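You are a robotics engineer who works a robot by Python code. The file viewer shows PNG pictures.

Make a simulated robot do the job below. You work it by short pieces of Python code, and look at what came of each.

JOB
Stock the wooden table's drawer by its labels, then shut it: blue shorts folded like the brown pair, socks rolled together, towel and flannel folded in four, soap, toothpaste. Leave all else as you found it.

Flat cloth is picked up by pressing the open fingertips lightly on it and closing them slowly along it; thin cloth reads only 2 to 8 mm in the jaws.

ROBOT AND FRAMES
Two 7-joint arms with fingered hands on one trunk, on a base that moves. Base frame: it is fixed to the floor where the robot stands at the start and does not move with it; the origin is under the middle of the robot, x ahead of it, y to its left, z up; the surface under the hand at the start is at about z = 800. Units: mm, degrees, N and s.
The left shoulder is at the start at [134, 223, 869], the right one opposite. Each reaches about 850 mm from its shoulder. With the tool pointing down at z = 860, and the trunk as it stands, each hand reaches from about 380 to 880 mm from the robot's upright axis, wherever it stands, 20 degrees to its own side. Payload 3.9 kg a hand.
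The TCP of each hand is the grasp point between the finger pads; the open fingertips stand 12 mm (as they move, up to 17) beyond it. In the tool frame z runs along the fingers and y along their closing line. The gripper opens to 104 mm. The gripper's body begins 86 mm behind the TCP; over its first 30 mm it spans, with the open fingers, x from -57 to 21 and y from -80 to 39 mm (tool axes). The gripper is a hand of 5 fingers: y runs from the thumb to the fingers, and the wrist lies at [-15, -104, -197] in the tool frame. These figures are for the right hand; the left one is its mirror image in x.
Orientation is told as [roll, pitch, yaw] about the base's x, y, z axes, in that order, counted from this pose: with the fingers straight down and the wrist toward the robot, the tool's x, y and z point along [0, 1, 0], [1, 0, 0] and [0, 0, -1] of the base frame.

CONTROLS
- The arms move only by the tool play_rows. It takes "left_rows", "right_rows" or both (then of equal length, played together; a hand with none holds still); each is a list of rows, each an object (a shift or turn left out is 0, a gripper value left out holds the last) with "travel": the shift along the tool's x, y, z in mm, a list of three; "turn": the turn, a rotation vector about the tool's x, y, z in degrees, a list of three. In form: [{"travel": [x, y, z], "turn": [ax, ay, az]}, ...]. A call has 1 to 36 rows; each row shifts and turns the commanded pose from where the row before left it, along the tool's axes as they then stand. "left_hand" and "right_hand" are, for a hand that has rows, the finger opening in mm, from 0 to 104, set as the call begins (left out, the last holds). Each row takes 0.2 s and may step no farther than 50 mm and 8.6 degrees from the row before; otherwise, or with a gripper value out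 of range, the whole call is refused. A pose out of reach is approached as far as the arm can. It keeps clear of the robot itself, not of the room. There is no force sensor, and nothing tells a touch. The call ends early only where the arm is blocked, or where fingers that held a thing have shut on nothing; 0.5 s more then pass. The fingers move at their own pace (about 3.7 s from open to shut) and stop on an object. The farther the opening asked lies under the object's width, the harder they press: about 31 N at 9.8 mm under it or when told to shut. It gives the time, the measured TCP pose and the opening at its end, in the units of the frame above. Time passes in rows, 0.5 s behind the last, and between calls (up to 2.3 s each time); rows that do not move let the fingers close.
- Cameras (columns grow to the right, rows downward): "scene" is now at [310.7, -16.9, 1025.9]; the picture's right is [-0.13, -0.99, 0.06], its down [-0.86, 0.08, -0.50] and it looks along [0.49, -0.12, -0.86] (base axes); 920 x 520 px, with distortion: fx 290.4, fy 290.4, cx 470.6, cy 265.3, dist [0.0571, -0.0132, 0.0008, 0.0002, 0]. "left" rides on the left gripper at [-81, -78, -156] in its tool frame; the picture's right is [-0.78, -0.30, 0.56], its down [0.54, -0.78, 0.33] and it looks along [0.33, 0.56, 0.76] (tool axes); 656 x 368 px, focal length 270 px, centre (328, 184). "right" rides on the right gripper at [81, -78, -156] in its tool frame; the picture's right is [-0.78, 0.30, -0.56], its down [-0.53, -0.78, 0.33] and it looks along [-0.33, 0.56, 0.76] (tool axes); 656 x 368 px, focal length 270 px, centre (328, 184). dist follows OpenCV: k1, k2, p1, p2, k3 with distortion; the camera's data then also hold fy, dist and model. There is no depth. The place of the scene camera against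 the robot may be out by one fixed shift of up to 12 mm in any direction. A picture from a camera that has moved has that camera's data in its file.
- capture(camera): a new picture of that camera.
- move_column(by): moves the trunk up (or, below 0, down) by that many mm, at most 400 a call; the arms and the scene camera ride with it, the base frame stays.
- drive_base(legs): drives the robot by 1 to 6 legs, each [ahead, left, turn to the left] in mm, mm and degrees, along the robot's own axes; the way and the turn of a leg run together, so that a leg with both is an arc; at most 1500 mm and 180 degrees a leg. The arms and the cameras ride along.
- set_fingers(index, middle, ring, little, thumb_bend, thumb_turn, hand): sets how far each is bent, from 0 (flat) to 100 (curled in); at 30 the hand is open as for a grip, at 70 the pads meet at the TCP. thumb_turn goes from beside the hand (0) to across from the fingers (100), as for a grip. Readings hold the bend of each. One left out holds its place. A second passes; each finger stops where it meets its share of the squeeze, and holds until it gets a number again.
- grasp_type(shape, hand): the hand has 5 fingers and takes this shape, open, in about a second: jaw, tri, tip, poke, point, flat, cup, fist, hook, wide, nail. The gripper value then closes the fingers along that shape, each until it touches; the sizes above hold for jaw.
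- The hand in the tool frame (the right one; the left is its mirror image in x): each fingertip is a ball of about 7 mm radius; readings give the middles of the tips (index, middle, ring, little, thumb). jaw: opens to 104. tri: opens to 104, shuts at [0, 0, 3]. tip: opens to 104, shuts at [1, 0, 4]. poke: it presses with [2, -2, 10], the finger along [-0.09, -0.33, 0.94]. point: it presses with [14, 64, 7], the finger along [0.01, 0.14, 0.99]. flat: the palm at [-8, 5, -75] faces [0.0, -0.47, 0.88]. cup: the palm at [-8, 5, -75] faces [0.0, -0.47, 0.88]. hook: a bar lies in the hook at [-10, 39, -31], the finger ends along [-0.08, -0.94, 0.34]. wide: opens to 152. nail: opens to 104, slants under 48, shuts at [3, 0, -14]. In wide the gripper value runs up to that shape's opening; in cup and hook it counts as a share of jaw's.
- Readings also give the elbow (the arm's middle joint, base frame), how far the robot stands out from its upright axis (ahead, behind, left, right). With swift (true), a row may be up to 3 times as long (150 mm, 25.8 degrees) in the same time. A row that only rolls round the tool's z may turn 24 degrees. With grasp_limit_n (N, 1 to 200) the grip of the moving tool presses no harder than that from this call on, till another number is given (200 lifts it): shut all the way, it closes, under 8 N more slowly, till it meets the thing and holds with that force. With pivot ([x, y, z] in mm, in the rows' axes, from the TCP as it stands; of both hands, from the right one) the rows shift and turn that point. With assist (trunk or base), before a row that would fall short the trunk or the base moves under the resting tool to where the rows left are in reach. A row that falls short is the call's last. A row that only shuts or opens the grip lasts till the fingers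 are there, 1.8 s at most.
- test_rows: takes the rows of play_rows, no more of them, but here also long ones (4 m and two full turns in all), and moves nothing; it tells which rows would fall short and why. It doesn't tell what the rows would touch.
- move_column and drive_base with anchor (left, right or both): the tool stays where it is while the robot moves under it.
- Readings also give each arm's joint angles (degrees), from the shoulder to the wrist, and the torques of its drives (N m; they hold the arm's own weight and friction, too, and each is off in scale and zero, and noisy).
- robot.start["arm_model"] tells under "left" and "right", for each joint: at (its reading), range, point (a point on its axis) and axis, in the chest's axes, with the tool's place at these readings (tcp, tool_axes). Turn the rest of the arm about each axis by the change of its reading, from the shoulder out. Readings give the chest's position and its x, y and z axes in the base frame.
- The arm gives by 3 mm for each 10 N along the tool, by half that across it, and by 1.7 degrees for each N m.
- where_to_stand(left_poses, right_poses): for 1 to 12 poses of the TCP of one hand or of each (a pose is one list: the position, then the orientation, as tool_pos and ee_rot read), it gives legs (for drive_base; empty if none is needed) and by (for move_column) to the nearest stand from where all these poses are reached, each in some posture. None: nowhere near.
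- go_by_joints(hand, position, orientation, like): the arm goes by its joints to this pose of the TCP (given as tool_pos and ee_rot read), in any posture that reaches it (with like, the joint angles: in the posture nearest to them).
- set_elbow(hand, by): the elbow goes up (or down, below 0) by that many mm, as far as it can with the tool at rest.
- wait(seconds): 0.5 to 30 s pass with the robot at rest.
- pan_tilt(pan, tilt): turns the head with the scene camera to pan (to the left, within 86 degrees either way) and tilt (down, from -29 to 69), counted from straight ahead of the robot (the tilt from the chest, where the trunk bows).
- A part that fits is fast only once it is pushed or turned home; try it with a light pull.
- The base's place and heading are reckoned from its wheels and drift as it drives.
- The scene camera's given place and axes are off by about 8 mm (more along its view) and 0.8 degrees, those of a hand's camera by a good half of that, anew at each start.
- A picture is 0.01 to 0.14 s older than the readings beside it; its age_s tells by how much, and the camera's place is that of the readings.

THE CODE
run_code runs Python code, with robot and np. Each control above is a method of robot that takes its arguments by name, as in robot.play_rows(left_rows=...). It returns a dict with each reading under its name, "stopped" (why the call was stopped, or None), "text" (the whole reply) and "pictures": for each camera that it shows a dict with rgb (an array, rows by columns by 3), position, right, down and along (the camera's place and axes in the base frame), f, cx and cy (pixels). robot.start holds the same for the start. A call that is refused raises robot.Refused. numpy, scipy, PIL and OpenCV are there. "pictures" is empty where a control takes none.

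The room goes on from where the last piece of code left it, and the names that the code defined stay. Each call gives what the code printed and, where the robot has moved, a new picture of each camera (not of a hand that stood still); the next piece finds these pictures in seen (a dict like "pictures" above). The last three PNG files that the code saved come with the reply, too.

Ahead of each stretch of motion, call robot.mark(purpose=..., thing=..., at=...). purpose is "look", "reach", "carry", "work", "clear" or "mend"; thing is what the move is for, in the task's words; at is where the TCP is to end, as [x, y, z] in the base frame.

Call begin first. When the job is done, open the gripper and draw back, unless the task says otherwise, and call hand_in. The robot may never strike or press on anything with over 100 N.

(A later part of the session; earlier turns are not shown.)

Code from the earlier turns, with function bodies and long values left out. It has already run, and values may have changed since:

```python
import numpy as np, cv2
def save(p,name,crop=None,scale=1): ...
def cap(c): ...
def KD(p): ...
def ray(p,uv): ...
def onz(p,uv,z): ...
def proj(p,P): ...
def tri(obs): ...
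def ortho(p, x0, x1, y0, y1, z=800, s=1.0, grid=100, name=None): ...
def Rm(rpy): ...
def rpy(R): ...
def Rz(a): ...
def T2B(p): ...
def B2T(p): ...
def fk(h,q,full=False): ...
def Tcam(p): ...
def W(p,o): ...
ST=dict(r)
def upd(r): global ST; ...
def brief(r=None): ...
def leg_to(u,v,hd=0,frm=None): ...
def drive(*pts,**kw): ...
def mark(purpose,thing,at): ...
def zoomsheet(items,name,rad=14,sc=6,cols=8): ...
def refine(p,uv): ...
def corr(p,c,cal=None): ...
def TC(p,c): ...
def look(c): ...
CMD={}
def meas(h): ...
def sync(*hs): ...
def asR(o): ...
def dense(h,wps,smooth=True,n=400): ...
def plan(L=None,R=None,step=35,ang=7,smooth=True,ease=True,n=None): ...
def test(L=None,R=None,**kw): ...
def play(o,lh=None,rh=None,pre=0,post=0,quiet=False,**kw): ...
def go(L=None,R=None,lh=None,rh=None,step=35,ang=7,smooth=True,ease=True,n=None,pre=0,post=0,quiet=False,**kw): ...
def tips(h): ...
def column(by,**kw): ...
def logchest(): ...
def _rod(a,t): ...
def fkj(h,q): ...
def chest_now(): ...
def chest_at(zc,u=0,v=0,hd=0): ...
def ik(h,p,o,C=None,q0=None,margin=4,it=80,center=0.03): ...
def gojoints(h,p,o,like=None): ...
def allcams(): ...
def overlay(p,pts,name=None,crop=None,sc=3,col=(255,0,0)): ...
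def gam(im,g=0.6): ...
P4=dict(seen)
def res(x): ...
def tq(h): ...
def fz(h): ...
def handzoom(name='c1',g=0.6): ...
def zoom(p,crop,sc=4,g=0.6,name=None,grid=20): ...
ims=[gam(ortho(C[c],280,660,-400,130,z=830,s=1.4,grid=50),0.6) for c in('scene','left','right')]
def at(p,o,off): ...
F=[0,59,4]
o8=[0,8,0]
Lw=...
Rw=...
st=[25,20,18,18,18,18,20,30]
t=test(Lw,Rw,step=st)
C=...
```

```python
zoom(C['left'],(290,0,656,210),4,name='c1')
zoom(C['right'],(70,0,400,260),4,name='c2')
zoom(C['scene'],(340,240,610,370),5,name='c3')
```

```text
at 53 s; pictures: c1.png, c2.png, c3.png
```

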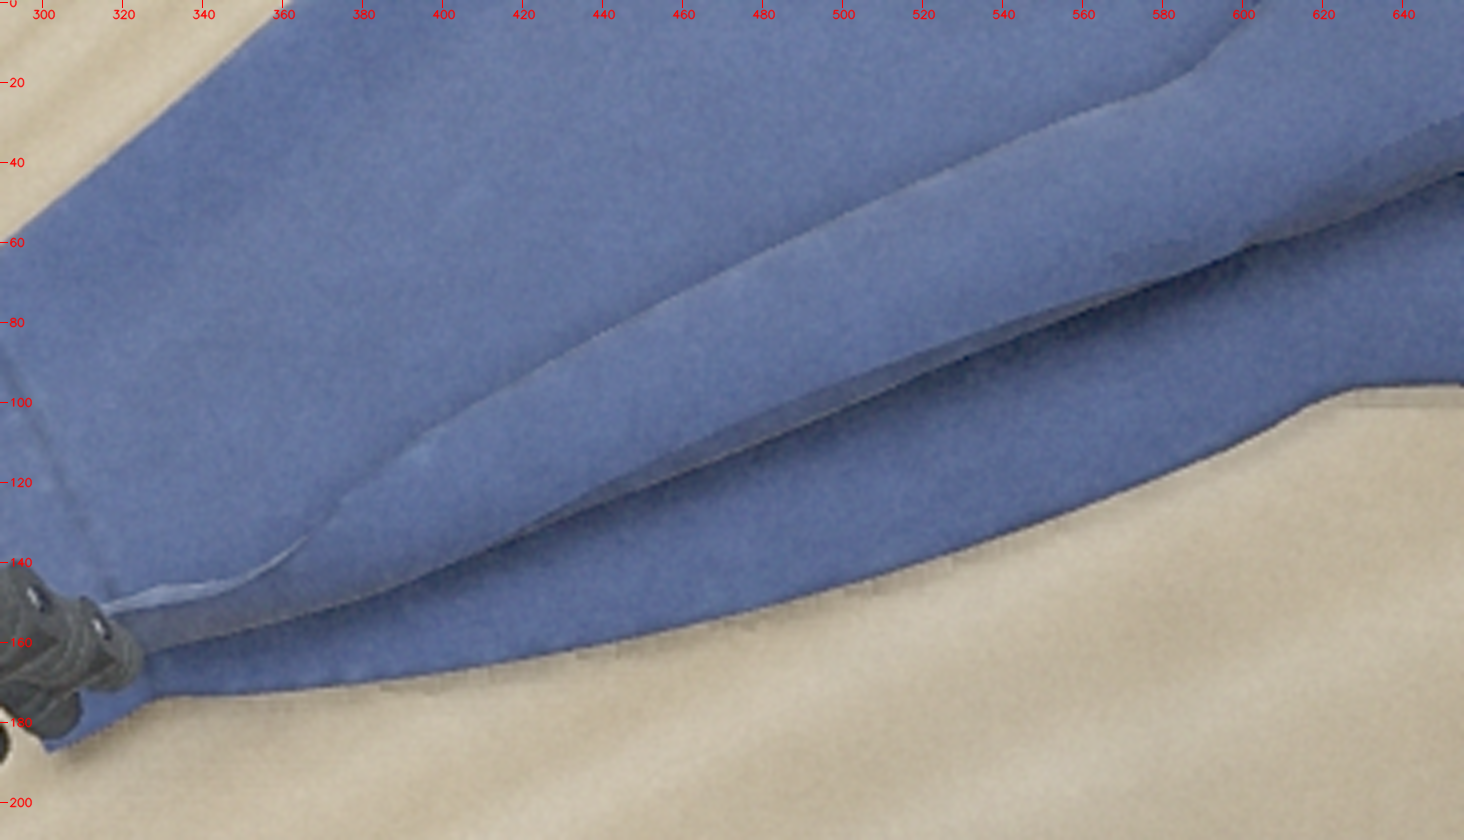

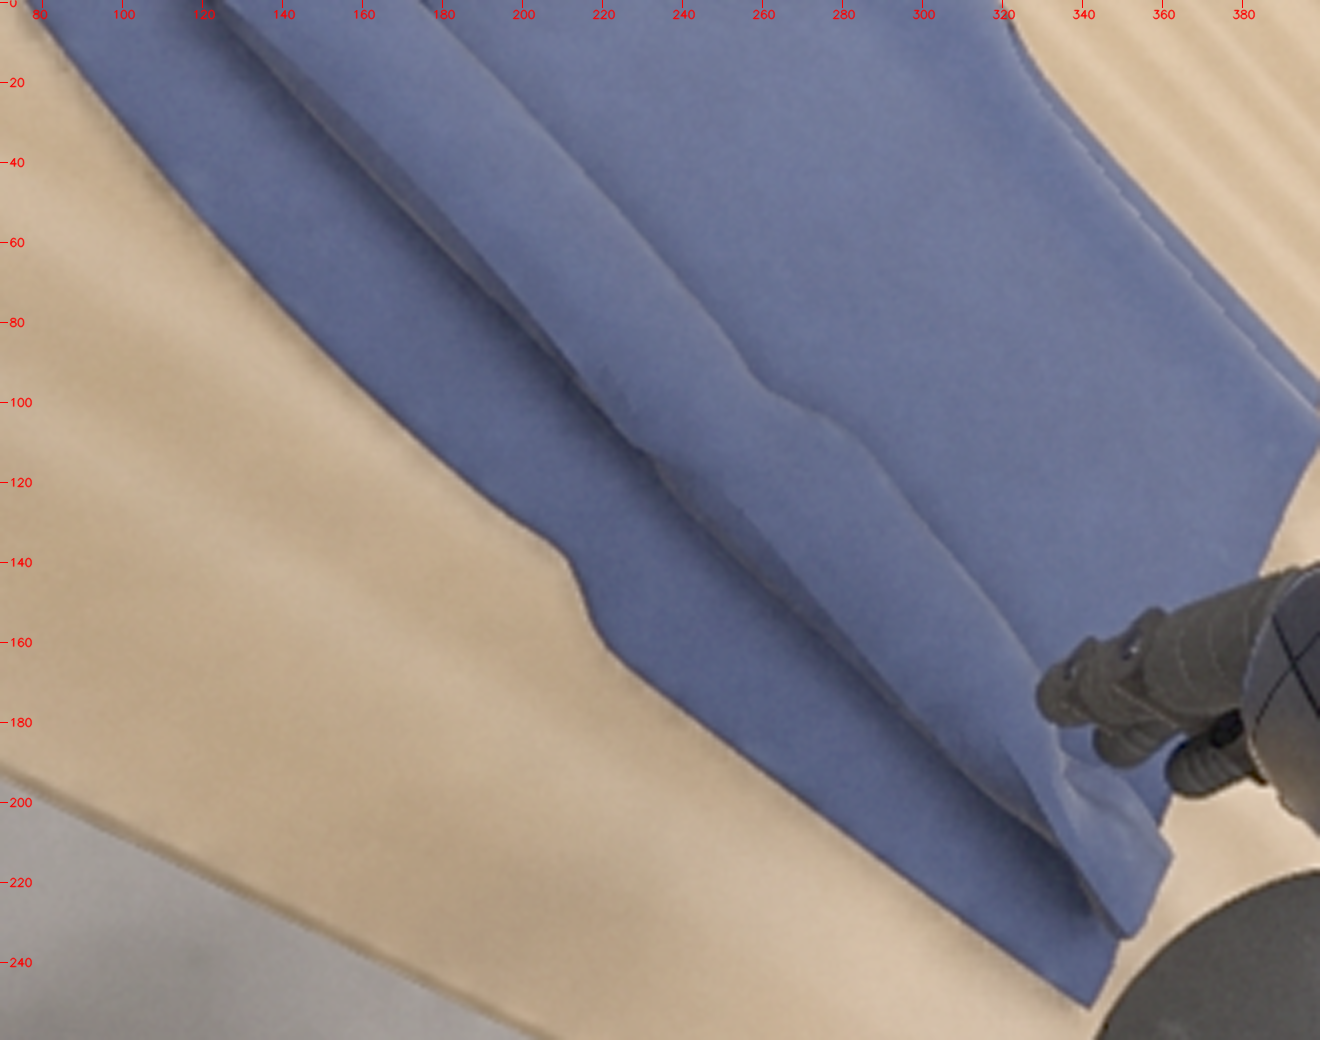

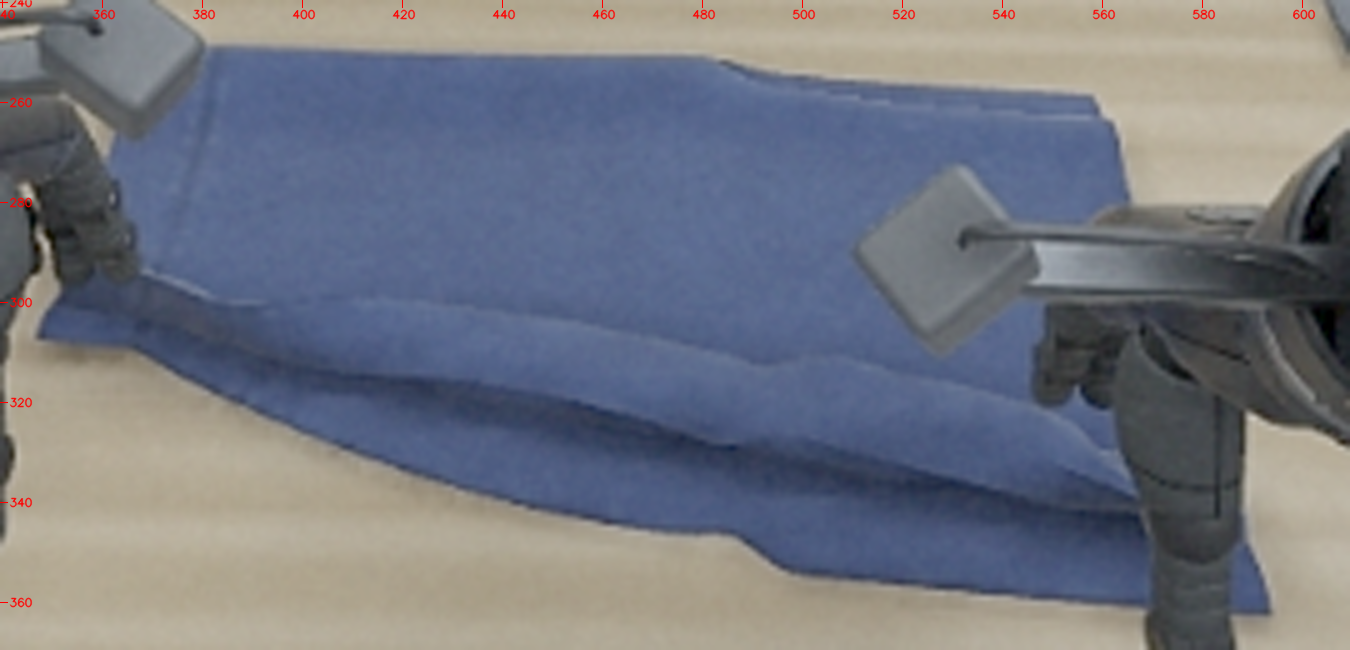

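```python
print('notch',tri([(C['scene'],(493.5,312)),(C['right'],(261,97.5)),(C['left'],(587,17.5))]))
print('fold at notch',tri([(C['scene'],(487,328)),(C['right'],(229,111)),(C['left'],(604,61))]))
print('lower notch',tri([(C['scene'],(486,346.5)),(C['right'],(210,137)),(C['left'],(626,96.5))]))
print('top hem inner',tri([(C['scene'],(561.5,264)),(C['right'],(402,108))]))
print('waist fold',tri([(C['left'],(259,88)),(TC(P4['left'],'left'),(329,233))])[0]*0,onz(C['left'],[(259,88)],825))
ims=[gam(ortho(C[c],280,660,-400,130,z=822,s=1.4,grid=50),0.6) for c in('left','right')]
save(np.hstack(ims),'c2')
```

```text
notch (array([ 414. , -199.3,  826.8]), [0.8, 0.5, 0.7])
fold at notch (array([ 375.3, -182.9,  828.4]), [2.0, 1.7, 1.2])
lower notch (array([ 346.9, -181.3,  812.5]), [1.5, 1.6, 0.2])
top hem inner (array([ 534.8, -362.9,  844.9]), [1.1, 1.1])
waist fold [0. 0. 0.] [621.6 100.3 825. ]
at 53 s; pictures: c2.png
```

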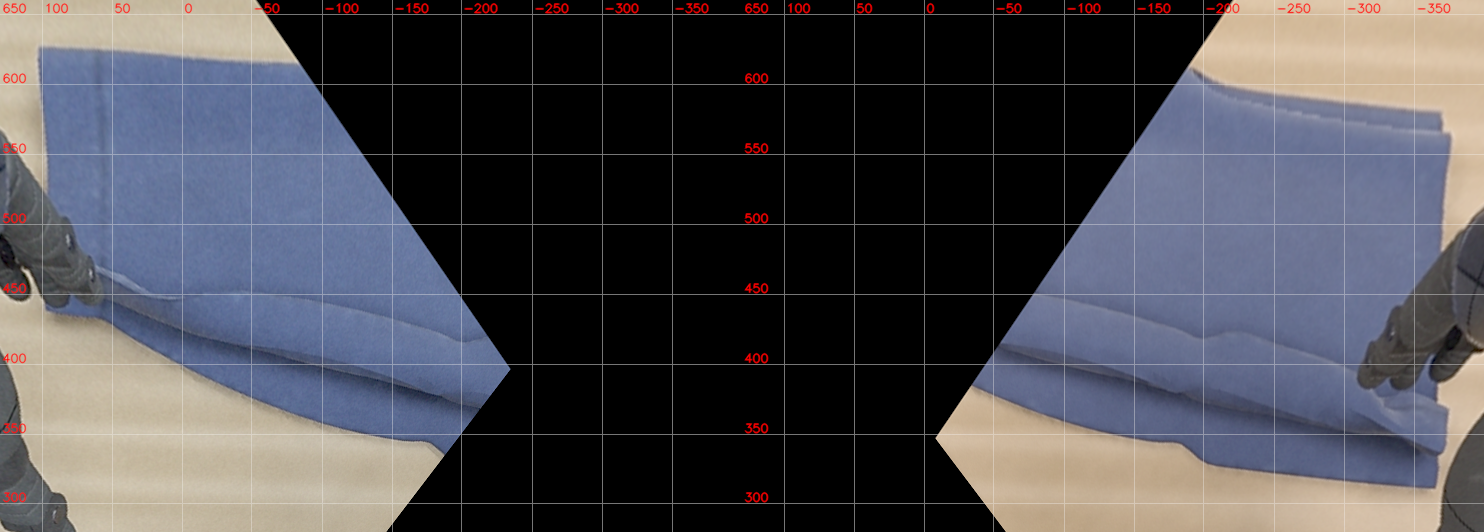

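```python
oL=[0,6,-18];oR=[0,6,18]
Lw=[at([470,-55,870],oL,F),at([468,-75,818],oL,F),at([400,-72,817],oL,F),at([350,-68,816],oL,F),at([346,-66,845],oL,F),at([420,60,915],[0,0,0],F)]
Rw=[at([442,-250,870],oR,F),at([440,-240,818],oR,F),at([365,-240,817],oR,F),at([308,-240,816],oR,F),at([304,-242,845],oR,F),at([400,-400,915],[0,0,0],F)]
st=[30,20,16,16,20,38]
t=test(Lw,Rw,step=st)
if 'short' not in t['text']:
    mark('mend','blue shorts',Rw[-1][0])
    r=go(Lw,Rw,step=st)
    C=allcams();ortho(C['scene'],230,750,-480,220,z=815,s=1.6,grid=50,name='c1')
```

```text
25 rows: every row is in reach
left fingertips at the last pose, as now bent (base frame): [[395.0, 152.0, 917.0], [391.0, 169.0, 916.0], [388.0, 186.0, 919.0], [381.0, 200.0, 939.0], [278.0, 130.0, 918.0]]
right fingertips at the last pose, as now bent (base frame): [[481.0, -288.0, 917.0], [486.0, -305.0, 916.0], [491.0, -321.0, 920.0], [492.0, -336.0, 939.0], [369.0, -322.0, 918.0]]
left err [0.  0.1 1.3]
right err [-0.4 -0.6  0.3]
t=58.5 stopped=None base(T)=[-106.4 -149. ] hd=-0.3 chest=[-104.7 -151.5 1098.6] trunk=[-216.0, 176.0] out=[540.0, 410.0, 560.0, 580.0]
 left p=[361.   60.1 920.3] o=[ 0.   0.2 -0. ] open=103.7 elbow=[ 117.8  343.9 1107. ] q=[100.  60. -90. 126.  60. -78.  70.]
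 right p=[ 340.6 -400.6  919.3] o=[0.1 0.1 0.2] open=98.9 elbow=[  73.1 -671.4 1091.1] q=[ 94.  68. -82. 129.  60. -77.  64.]
at 59 s; pictures: scene, right, left, c1.png
```

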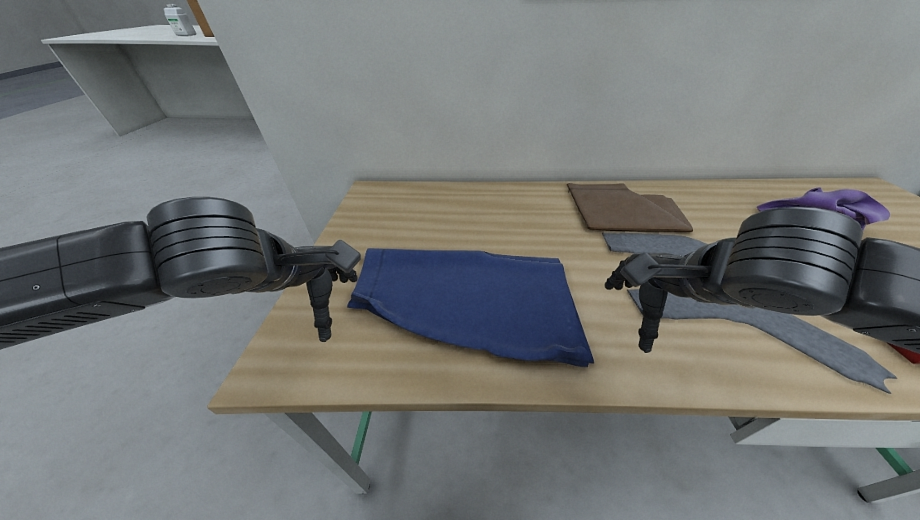

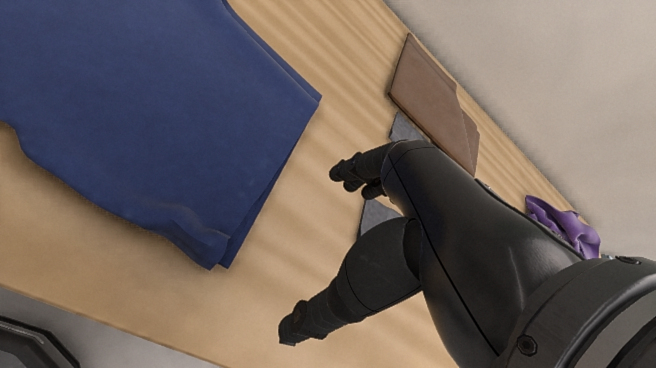

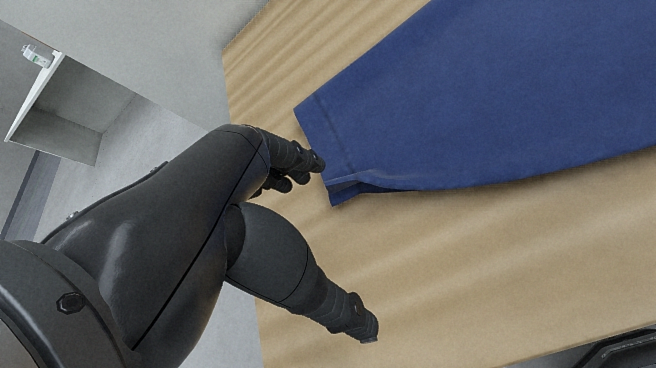

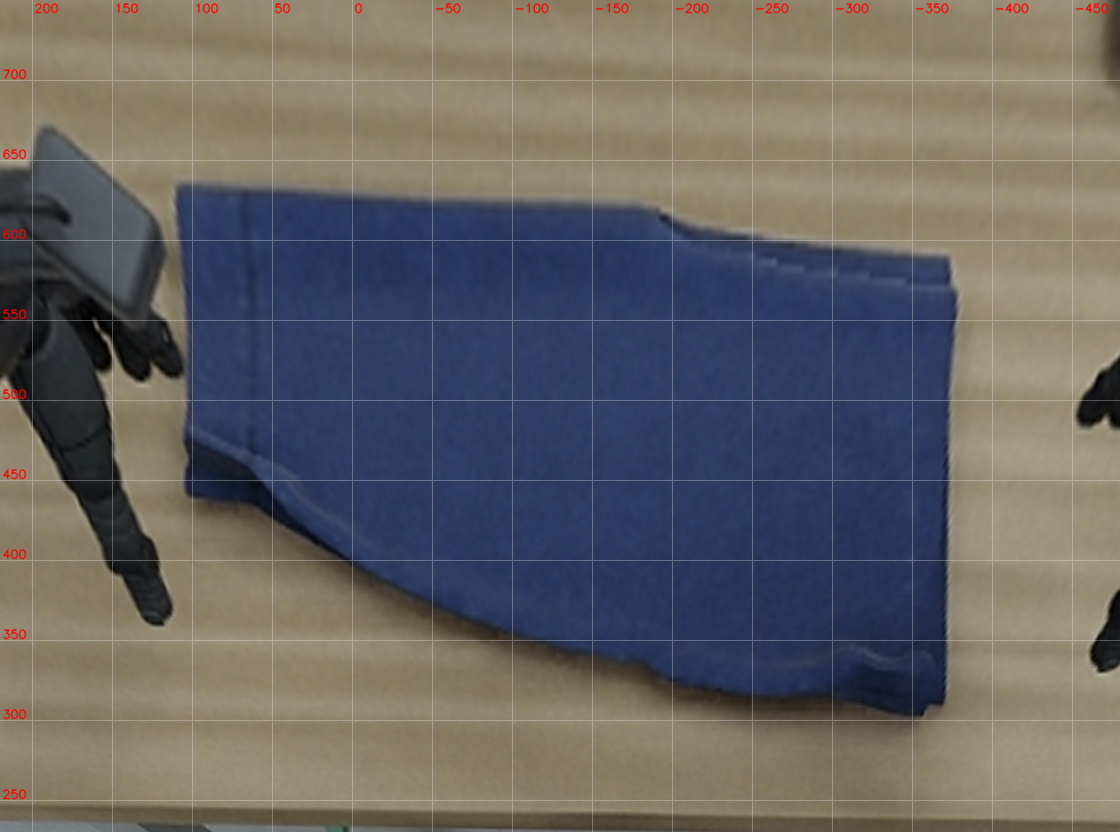

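```python
o6=[0,6,0]
Lw=[at([495,74,868],o6,F),at([498,72,821],o6,F),at([460,72,819],o6,F),at([425,72,818],o6,F),at([422,76,848],o6,F),at([430,230,960],[0,0,0],F)]
Rw=[at([388,-335,868],o6,F),at([388,-325,819],o6,F),at([340,-325,817],o6,F),at([295,-325,816],o6,F),at([294,-325,848],o6,F),at([440,-300,960],[0,0,20],F)]
st=[30,20,16,16,20,38]
t=test(Lw,Rw,step=st)
if 'short' not in t['text']:
    mark('mend','blue shorts',Rw[-1][0])
    r=go(Lw,Rw,step=st)
    C=allcams();ortho(C['scene'],230,750,-480,220,z=815,s=1.6,grid=50,name='c1')
def chk(h,poses,C=None,q0=None):
    q=q0 if q0 is not None else ST[h+'_joint angles']
    for p,o in poses:
        q,e,pts=ik(h,p,o,C,q);print('  ',h[0],np.round(p),o if np.size(o)==3 else rpy(o),'err %.1f'%e,q.round(0),'elb',pts[3].round(0),'wr',pts[5].round(0))
for b in((40,-120),(80,-150)):
    print(b);chk('right',[([520,82,816],[0,6,90]),([520,-130,1000],[0,-20,90]),([520,-375,850],[0,-40,90])],chest_at(1099,*b))
```

```text
20 rows: right hand would fall short: row 13, 14 (row 13: joint 4 at its end (1 is at the shoulder); short by 5.0 mm and 0.0 degrees; another posture of the arm reaches the last pose; with assist the robot looks for a place from which the rows are in reach)
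left fingertips at the last pose, as now bent (base frame): [[364.0, 320.0, 962.0], [360.0, 336.0, 961.0], [357.0, 353.0, 964.0], [351.0, 367.0, 984.0], [247.0, 297.0, 963.0]]
right fingertips at the last pose, as now bent (base frame): [[494.0, -183.0, 962.0], [505.0, -196.0, 961.0], [515.0, -210.0, 965.0], [521.0, -224.0, 984.0], [400.0, -253.0, 963.0]]
(40, -120)
   r [520  82 816] [0, 6, 90] err 0.0 [ 82. -10. -80.  57.  85. -64. -28.] elb [ 391. -268. 1017.] wr [ 535.   -1. 1023.]
   r [ 520 -130 1000] [0, -20, 90] err 0.0 [ 76.  31. -50.  94. 105. -72. -34.] elb [ 357. -495. 1007.] wr [ 535. -296. 1150.]
   r [ 520 -375  850] [0, -40, 90] err 0.0 [ 40.  42. -15.  70. 121. -94. -81.] elb [ 235. -556.  900.] wr [ 535. -582.  934.]
(80, -150)
   r [520  82 816] [0, 6, 90] err 0.0 [ 82. -12. -82.  62.  82. -63. -19.] elb [ 427. -284. 1016.] wr [ 535.   -1. 1023.]
   r [ 520 -130 1000] [0, -20, 90] err 0.0 [ 77.  31. -53. 103. 102. -67. -25.] elb [ 397. -525. 1008.] wr [ 535. -296. 1150.]
   r [ 520 -375  850] [0, -40, 90] err 0.0 [ 30.  43. -12.  85. 122. -88. -77.] elb [ 236. -594.  883.] wr [ 535. -582.  934.]
at 59 s; pictures: scene
```

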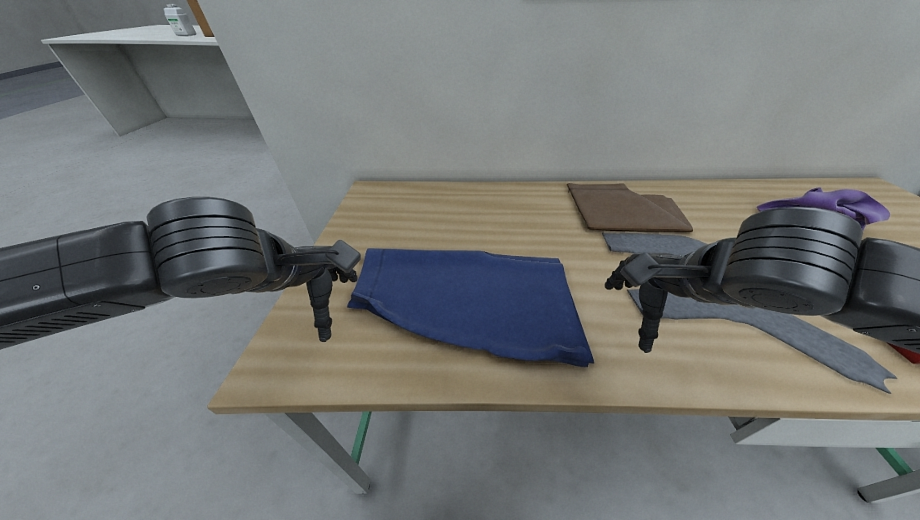

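```python
o12=[0,13,0]
Rw=[at([388,-335,868],o12,F),at([388,-325,819],o12,F),at([340,-325,817],o12,F),at([300,-325,816],o12,F),at([302,-325,848],o12,F),at([450,-300,960],[0,0,20],F)]
t=test(Lw,Rw,step=st)
if 'short' not in t['text']:
    mark('mend','blue shorts',Rw[-1][0])
    r=go(Lw,Rw,step=st)
    C=allcams();ortho(C['scene'],230,750,-480,220,z=815,s=1.6,grid=50,name='c1')
```

```text
20 rows: every row is in reach
left fingertips at the last pose, as now bent (base frame): [[364.0, 320.0, 962.0], [360.0, 336.0, 961.0], [357.0, 353.0, 964.0], [351.0, 367.0, 984.0], [247.0, 297.0, 963.0]]
right fingertips at the last pose, as now bent (base frame): [[504.0, -181.0, 962.0], [514.0, -194.0, 961.0], [525.0, -208.0, 965.0], [530.0, -222.0, 984.0], [410.0, -250.0, 963.0]]
left err [-0.5  0.9  0.5]
right err [0.3 0.8 0.1]
t=63.4 stopped=None base(T)=[-106.4 -149. ] hd=-0.3 chest=[-104.8 -150.6 1099.2] trunk=[-216.0, 176.0] out=[580.0, 410.0, 610.0, 540.0]
 left p=[370.5 230.9 964.5] o=[-0.1  0.3 -0.2] open=104.0 elbow=[   6.9  391.5 1105. ] q=[102.  81. -83. 113.  75. -70.  35.]
 right p=[ 394.9 -319.4  964.1] o=[ 0.2 -0.2 20. ] open=98.9 elbow=[ 145.3 -624.2 1100. ] q=[ 96.  52. -77. 115.  70. -74.  44.]
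at 63 s; pictures: scene, right, left, c1.png
```

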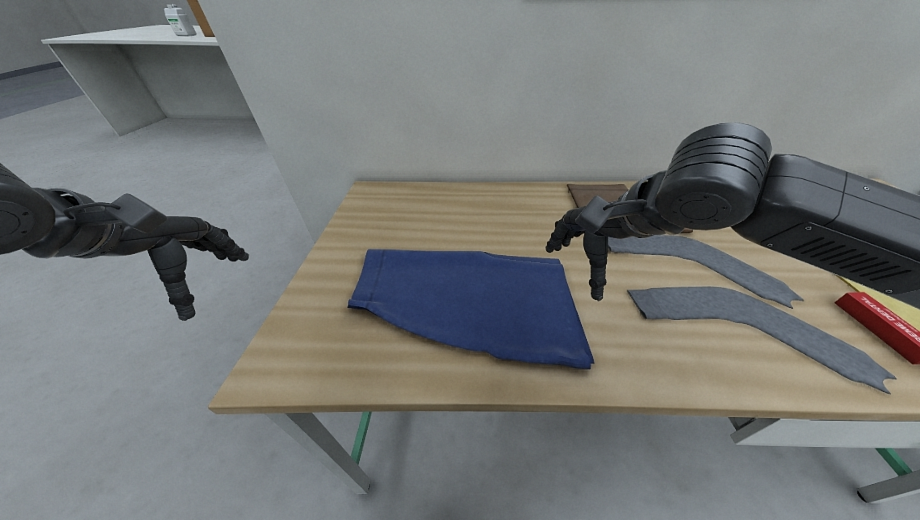

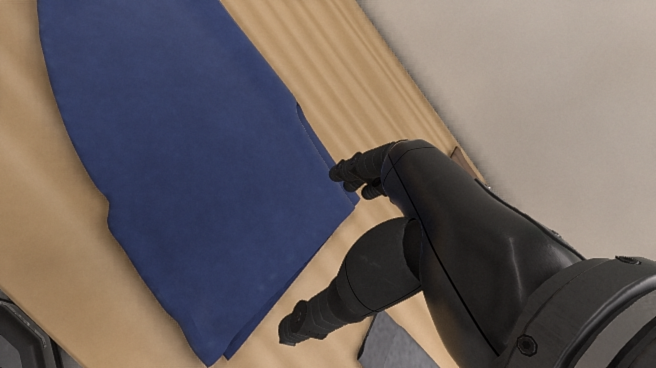

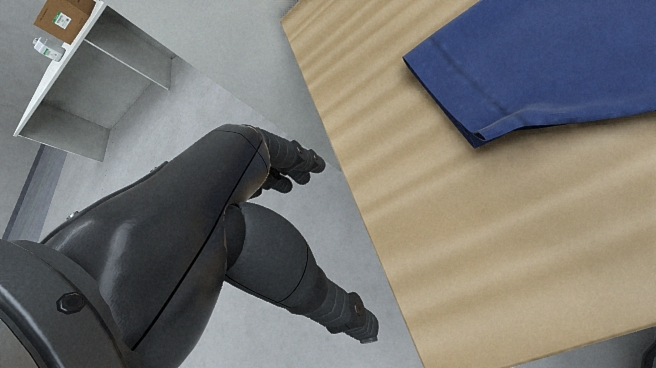

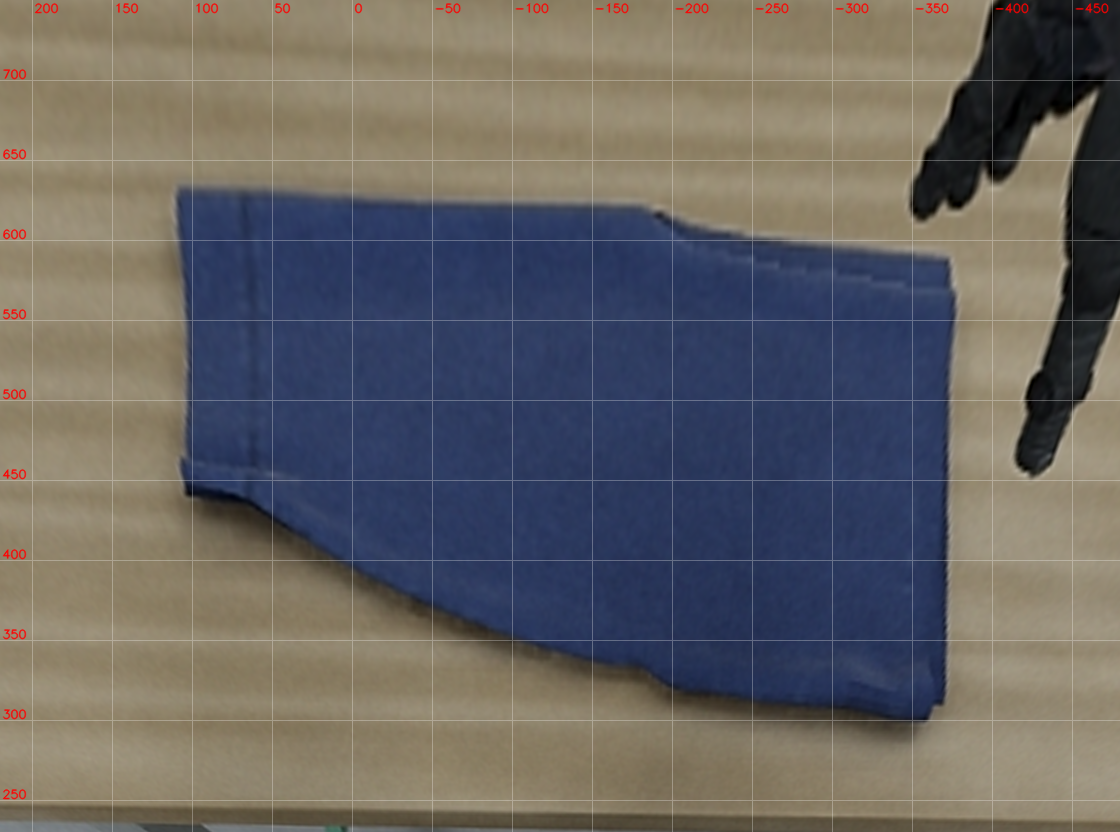

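```python
mark('reach','blue shorts',[520,80,860])
r=drive((45,-135,-0.3));sync()
Rw=[([530,-20,930],[0,3,70]),([520,82,858],[0,6,90])]
t=test(None,Rw+[([520,82,816],[0,6,90])],step=40)
if 'short' not in t['text']:
    r=go(None,Rw,rh=56,step=40)
    C=allcams()
    ims=[gam(ortho(C[c],400,680,-60,200,z=815,s=2,grid=50),0.6) for c in('scene','left','right')]
    save(np.hstack(ims),'c1')
```

```text
13 rows: every row is in reach
right fingertips at the last pose, as now bent (base frame): [[467.0, 257.0, 807.0], [483.0, 262.0, 806.0], [499.0, 268.0, 810.0], [514.0, 270.0, 829.0], [500.0, 146.0, 820.0]]
right err [-0.1  0.4 -0.2]
t=68.3 stopped=None base(T)=[  39.6 -140.2] hd=-0.6 chest=[  45.8 -136.6 1098.4] trunk=[-215.0, 176.0] out=[550.0, 410.0, 610.0, 290.0]
 left p=[521. 242. 965.] o=[-0.1  0.  -0.2] open=104.0 elbow=[ 158.   403.1 1104. ] q=[102.  81. -83. 114.  75. -70.  35.]
 right p=[519.9  82.4 857.8] o=[ 0.   6.1 90.1] open=55.0 elbow=[ 395.5 -273.4 1059. ] q=[ 90. -13. -84.  55.  93. -64. -26.]
at 68 s; pictures: scene, right, left, c1.png
```

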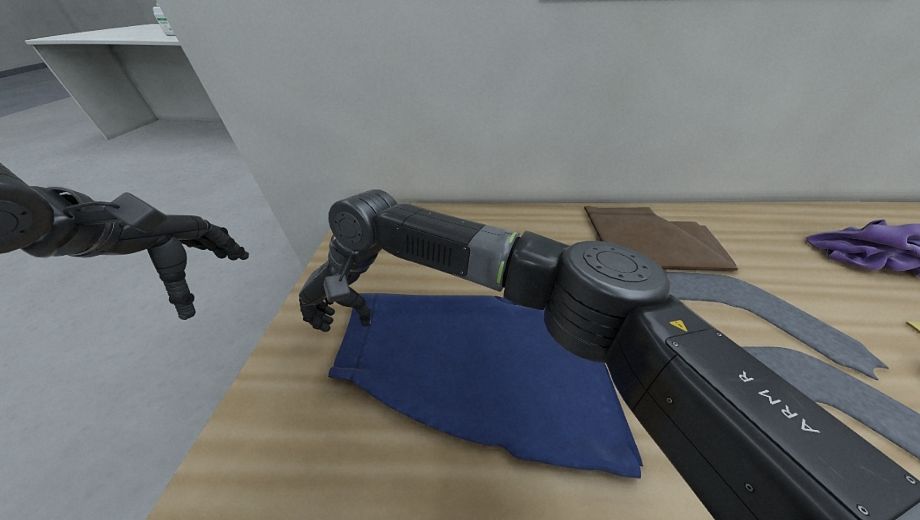

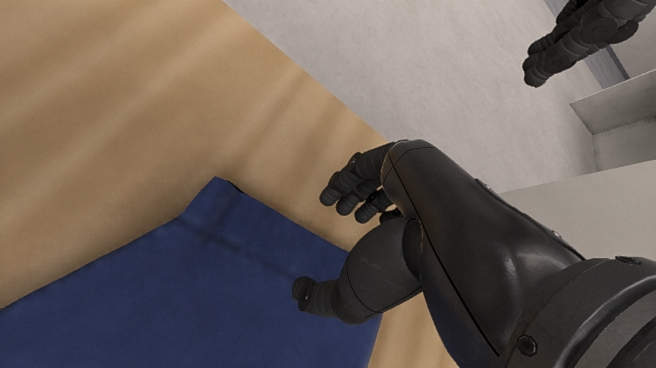

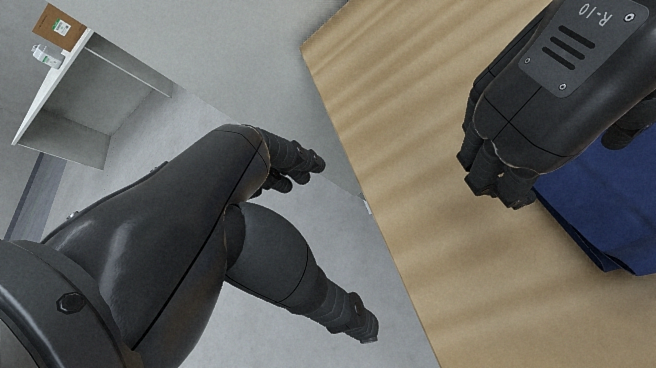

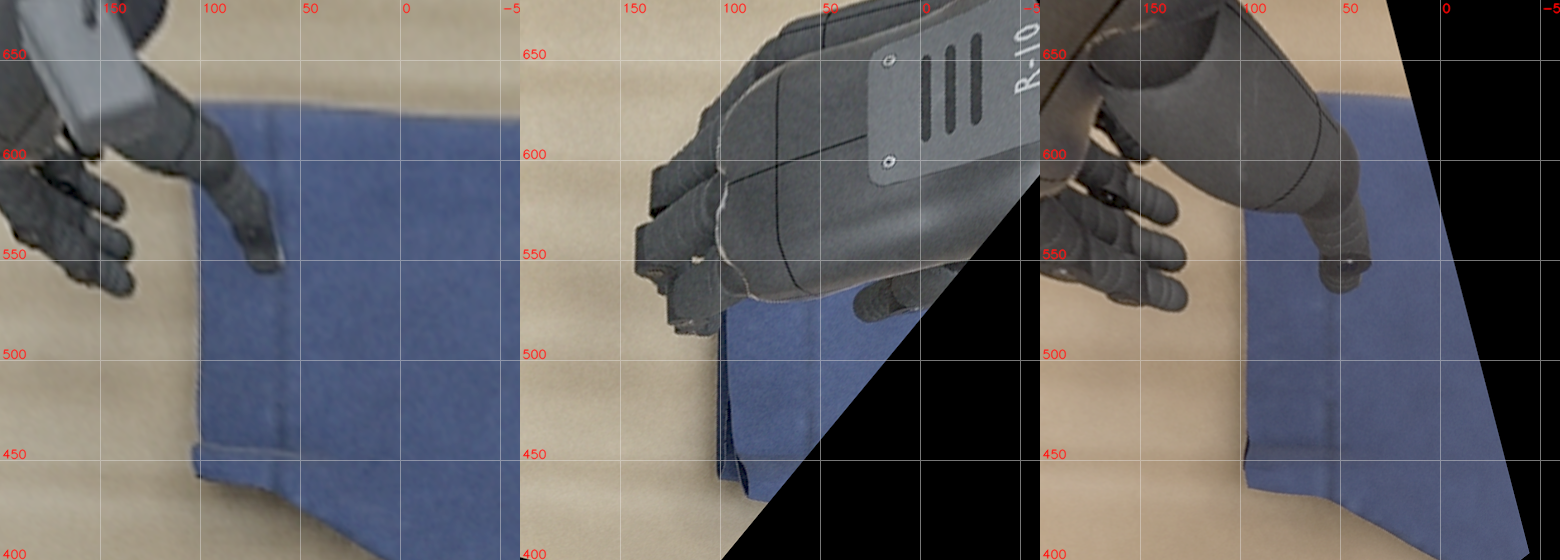

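```python
def rep(h): 
    print(h,'cmd',CMD[h][0],'err',meas(h)[0]-CMD[h][0],'open',ST[h+'_opening'],'tq',tq(h)[:4]);print(tips(h)[[0,1,2,4]])
rep('right')
r=go(None,[([520,80,815],[0,6,90])],n=4,quiet=True);rep('right')
zoom(look('left'),(440,120,656,330),4,name='c1')
```

```text
right cmd [520.  82. 858.] err [-0.1  0.4 -0.2] open 55.0 tq [21.3 -0.7  6.6  1.1]
[[515.2 115.3 850.5]
 [530.6 116.8 849.9]
 [547.7 117.4 854.3]
 [520.   46.1 858.1]]
right cmd [520.  80. 815.] err [-0.   1.   0.6] open 55.0 tq [19.8 -1.9  5.5  1.6]
[[514.  114.1 808.1]
 [530.7 115.4 807.9]
 [547.8 115.9 812.3]
 [520.   44.7 815.7]]
at 70 s; pictures: scene, right, c1.png
```

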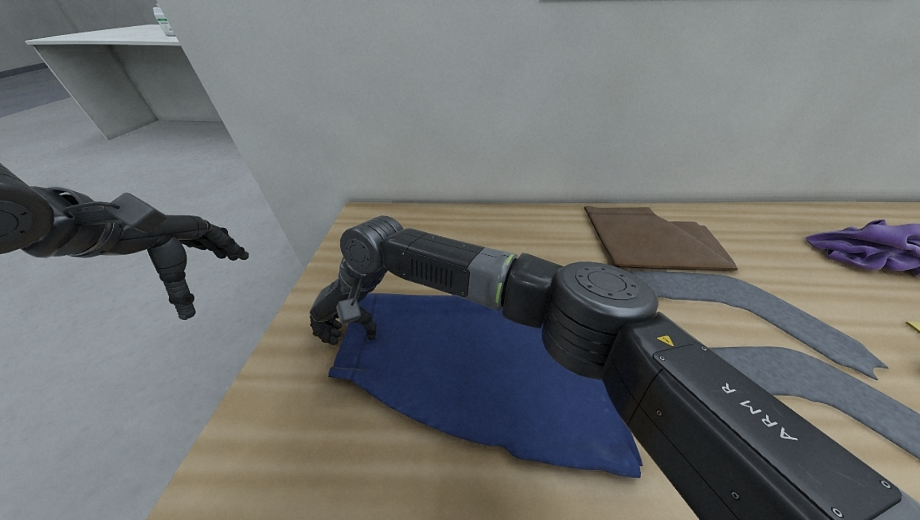

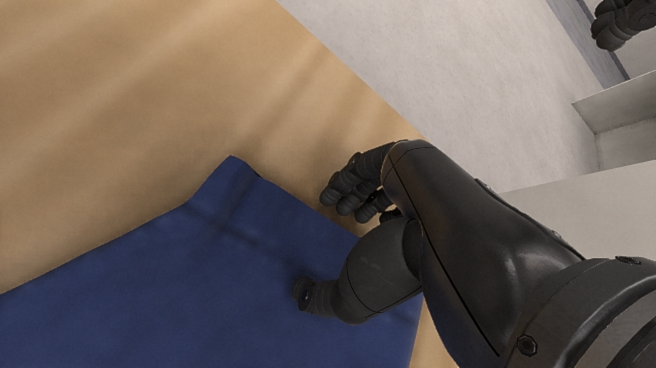

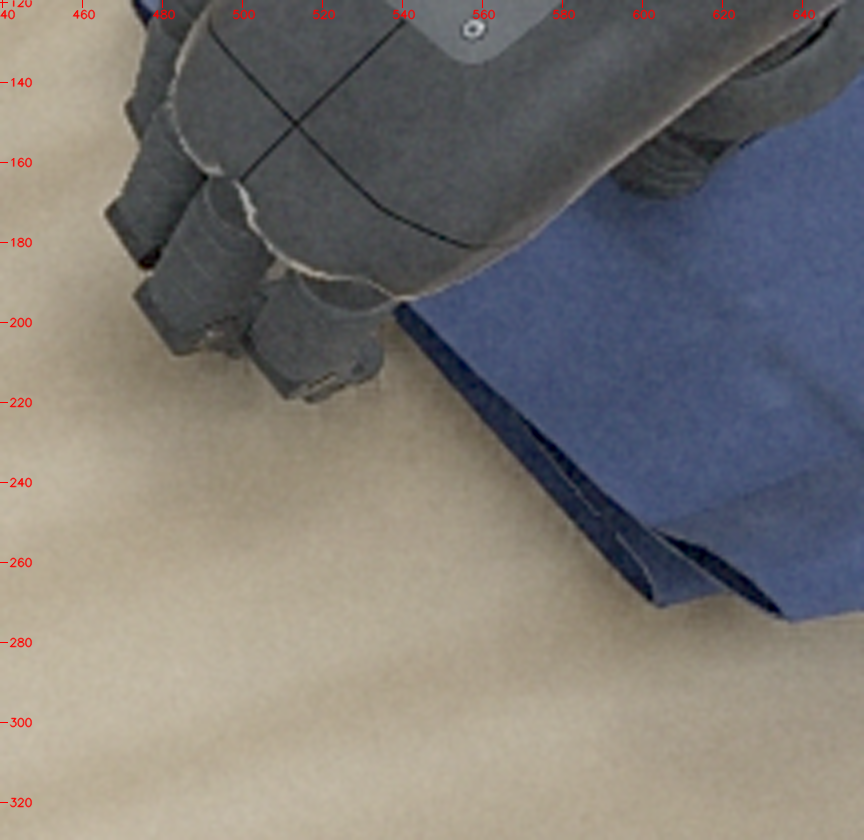

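```python
r=go(None,[([520,77,812.5],[0,6,90]),([520,55,811.5],[0,6,90])],rh=0,n=10,ease=False,post=3,quiet=True);rep('right')
print(ST['right_fingertips'])
mark('work','blue shorts',[520,0,910])
r=go(None,[([520,50,850],[0,2,90]),([520,0,915],[0,-10,90])],step=25,quiet=True);rep('right')
zoom(look('left'),(360,0,656,330),3,name='c1')
```

```text
right cmd [520.   55.  811.5] err [0.4 2.1 3.7] open 0.0 tq [16.7 -1.2  3.5  1. ]
[[513.1  65.8 809.5]
 [527.8  63.4 808.7]
 [548.3  57.2 815.2]
 [519.   47.1 812.4]]
[[7.3, 9.3, 4.8], [-7.4, 6.9, 5.9], [-27.9, 0.1, 0.1], [-42.9, 1.7, -11.9], [1.5, -9.6, 3.8]]
right cmd [520.   0. 915.] err [ 0.6 -0.3  0. ] open 0.0 tq [23.  -2.   8.5  1.4]
[[513.3   9.7 911.9]
 [534.8   5.5 910.9]
 [548.5  -0.1 915.1]
 [519.4  -7.7 910.8]]
at 75 s; pictures: scene, right, c1.png
```

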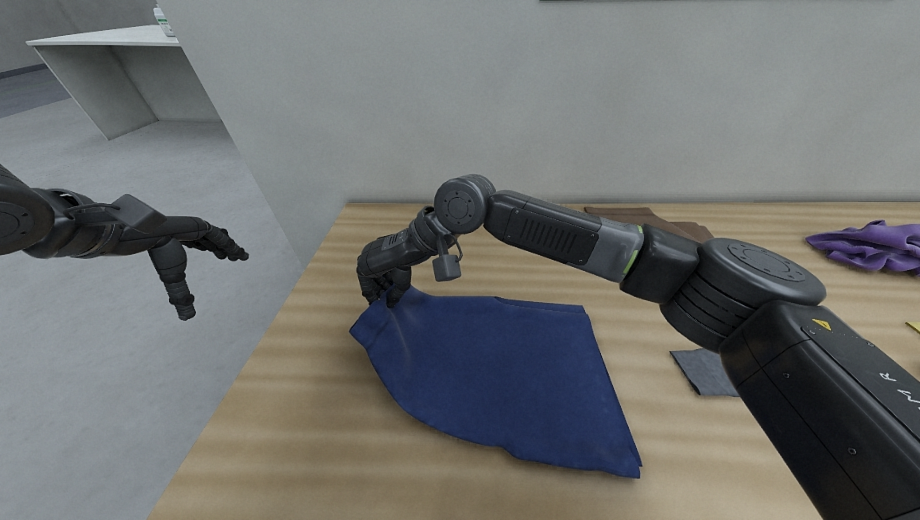

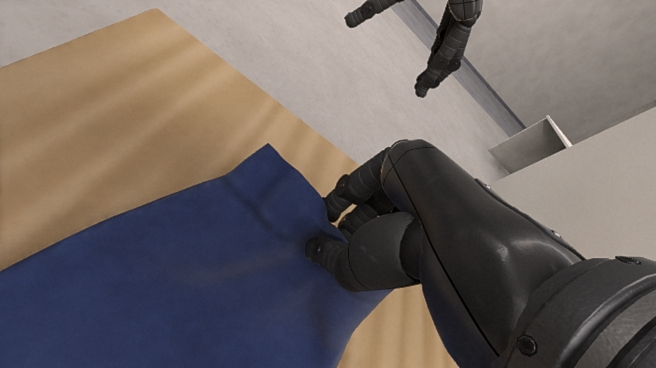

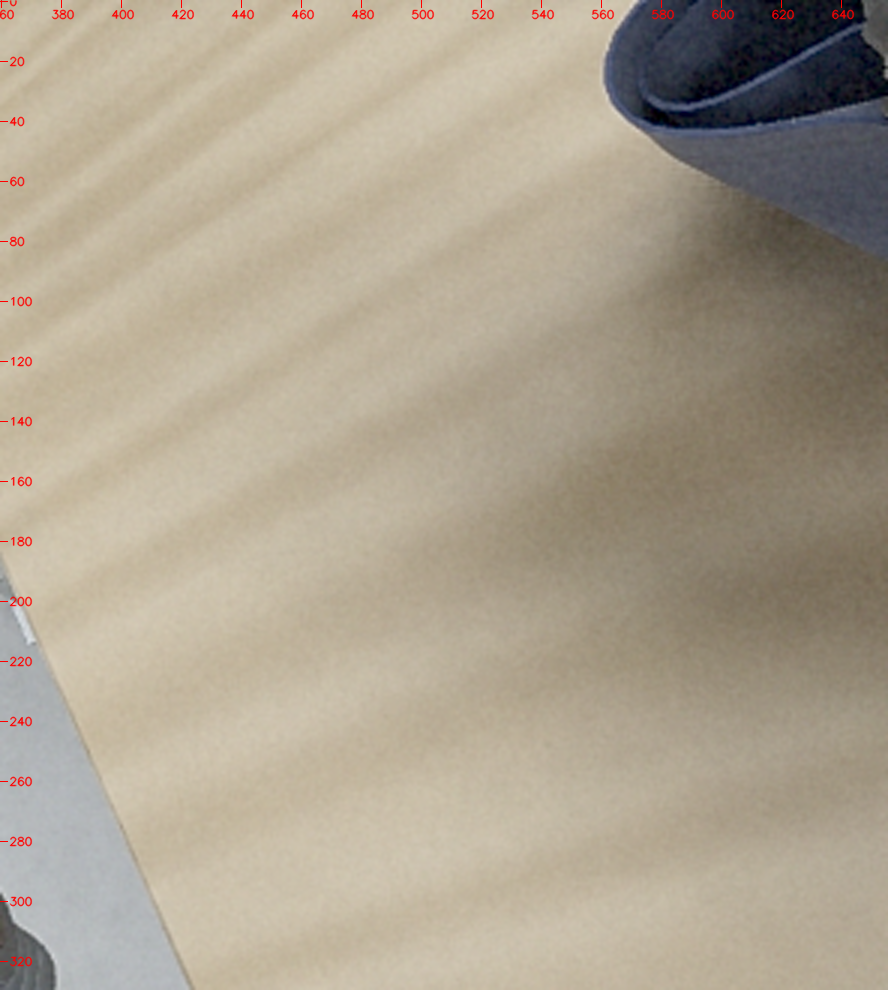

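```python
Rw=[([520,-80,975],[0,-25,90]),([520,-175,985],[0,-38,90]),([520,-275,935],[0,-44,90]),([520,-343,858],[0,-45,90])]
t=test(None,Rw,step=30)
if 'short' not in t['text']:
    mark('work','blue shorts',Rw[-1][0])
    r=go(None,Rw,step=30)
    C=allcams();ortho(C['scene'],230,750,-520,50,z=825,s=1.8,grid=50,name='c1')
```

```text
15 rows: every row is in reach
right fingertips at the last pose, as now bent (base frame): [[578.0, -202.0, 861.0], [599.0, -200.0, 858.0], [614.0, -203.0, 858.0], [631.0, -207.0, 868.0], [587.0, -214.0, 850.0]]
right err [ 0.2 -0.1 -0.6]
t=78.4 stopped=None base(T)=[  39.6 -140.2] hd=-0.6 chest=[  44.7 -139.1 1100.2] trunk=[-215.0, 176.0] out=[550.0, 410.0, 610.0, 540.0]
 left p=[521.1 241.8 965.1] o=[-0.1  0.  -0.2] open=104.0 elbow=[ 157.   403.3 1105. ] q=[102.  81. -84. 114.  75. -70.  35.]
 right p=[ 520.2 -343.1  857.4] o=[  0.3 -44.8  89.6] open=0.0 elbow=[ 235.7 -608.1  942. ] q=[ 48.  50. -43.  76. 143. -77. -89.]
at 79 s; pictures: scene, right, c1.png
```

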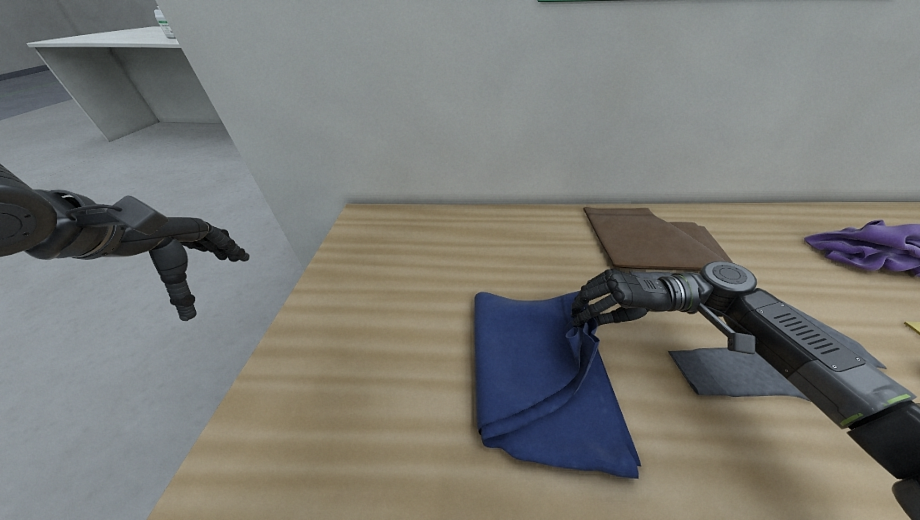

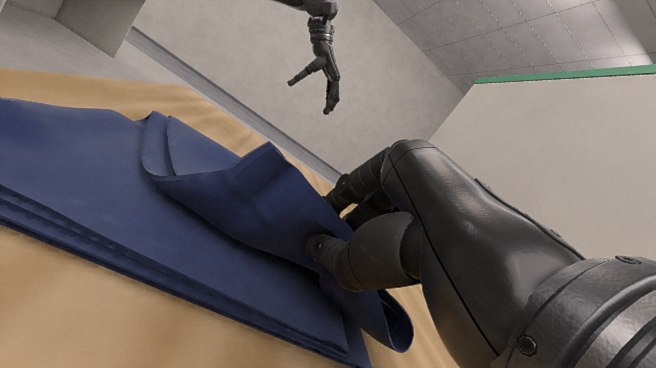

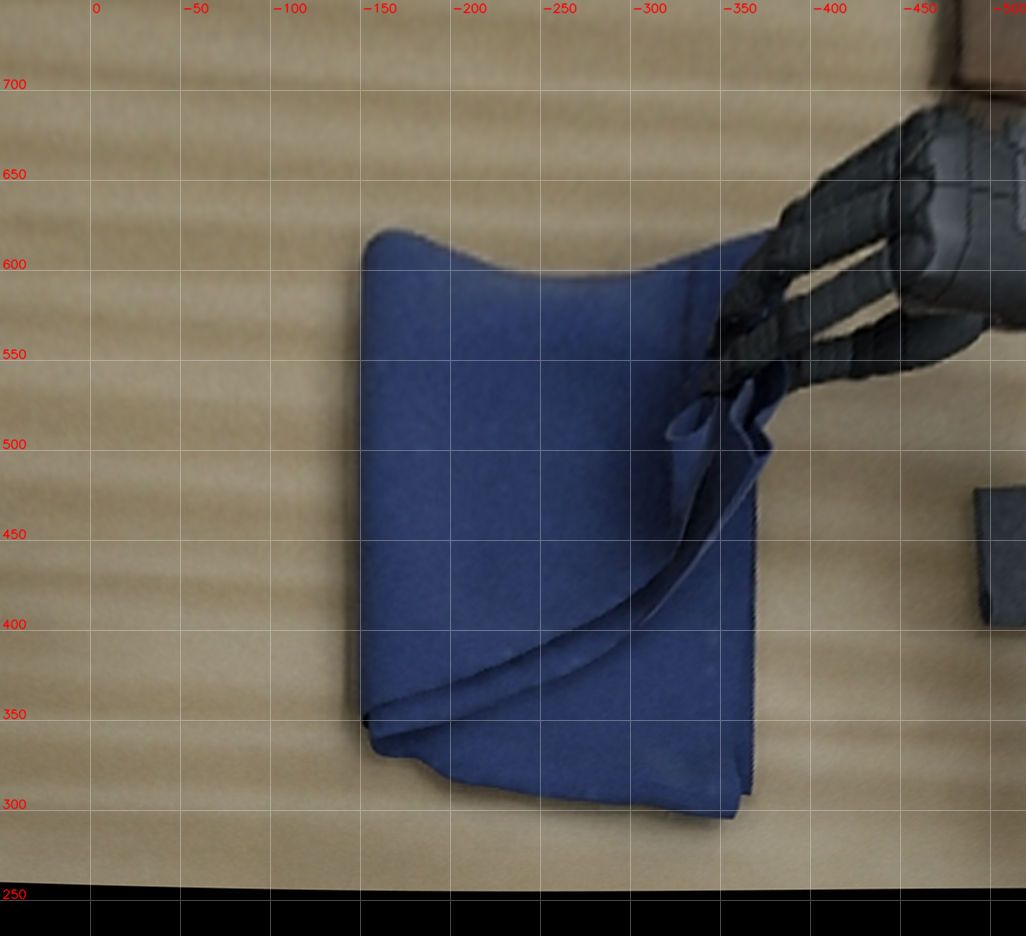

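```python
r=go(None,[([518,-357,852],[0,-45,90])],n=2,quiet=True)
mark('clear','blue shorts',[500,-470,960])
Rw=[([518,-360,856],[0,-45,90]),([515,-425,866],[0,-40,90]),([490,-450,960],[0,-10,80])]
r=go(None,Rw,rh=50,step=[1.2,22,35])
C=allcams();ortho(C['scene'],230,750,-520,50,z=825,s=1.8,grid=50,name='c1')
zoom(C['right'],(0,0,400,368),3,name='c2')
```

```text
right err [ 0.7 -1.3 -0.9]
t=85.5 stopped=None base(T)=[  39.6 -140.2] hd=-0.6 chest=[  44.6 -139.7 1099.8] trunk=[-215.0, 176.0] out=[550.0, 410.0, 610.0, 590.0]
 left p=[520.9 241.2 965. ] o=[ 0.   0.  -0.2] open=104.0 elbow=[ 157.   403.3 1105. ] q=[102.  81. -84. 114.  75. -70.  35.]
 right p=[ 490.7 -451.3  959.1] o=[ -0.1 -10.   79.8] open=50.9 elbow=[ 201.6 -663.6 1044. ] q=[ 67.  69. -44.  94. 120. -83. -57.]
at 85 s; pictures: scene, right, c1.png, c2.png
```

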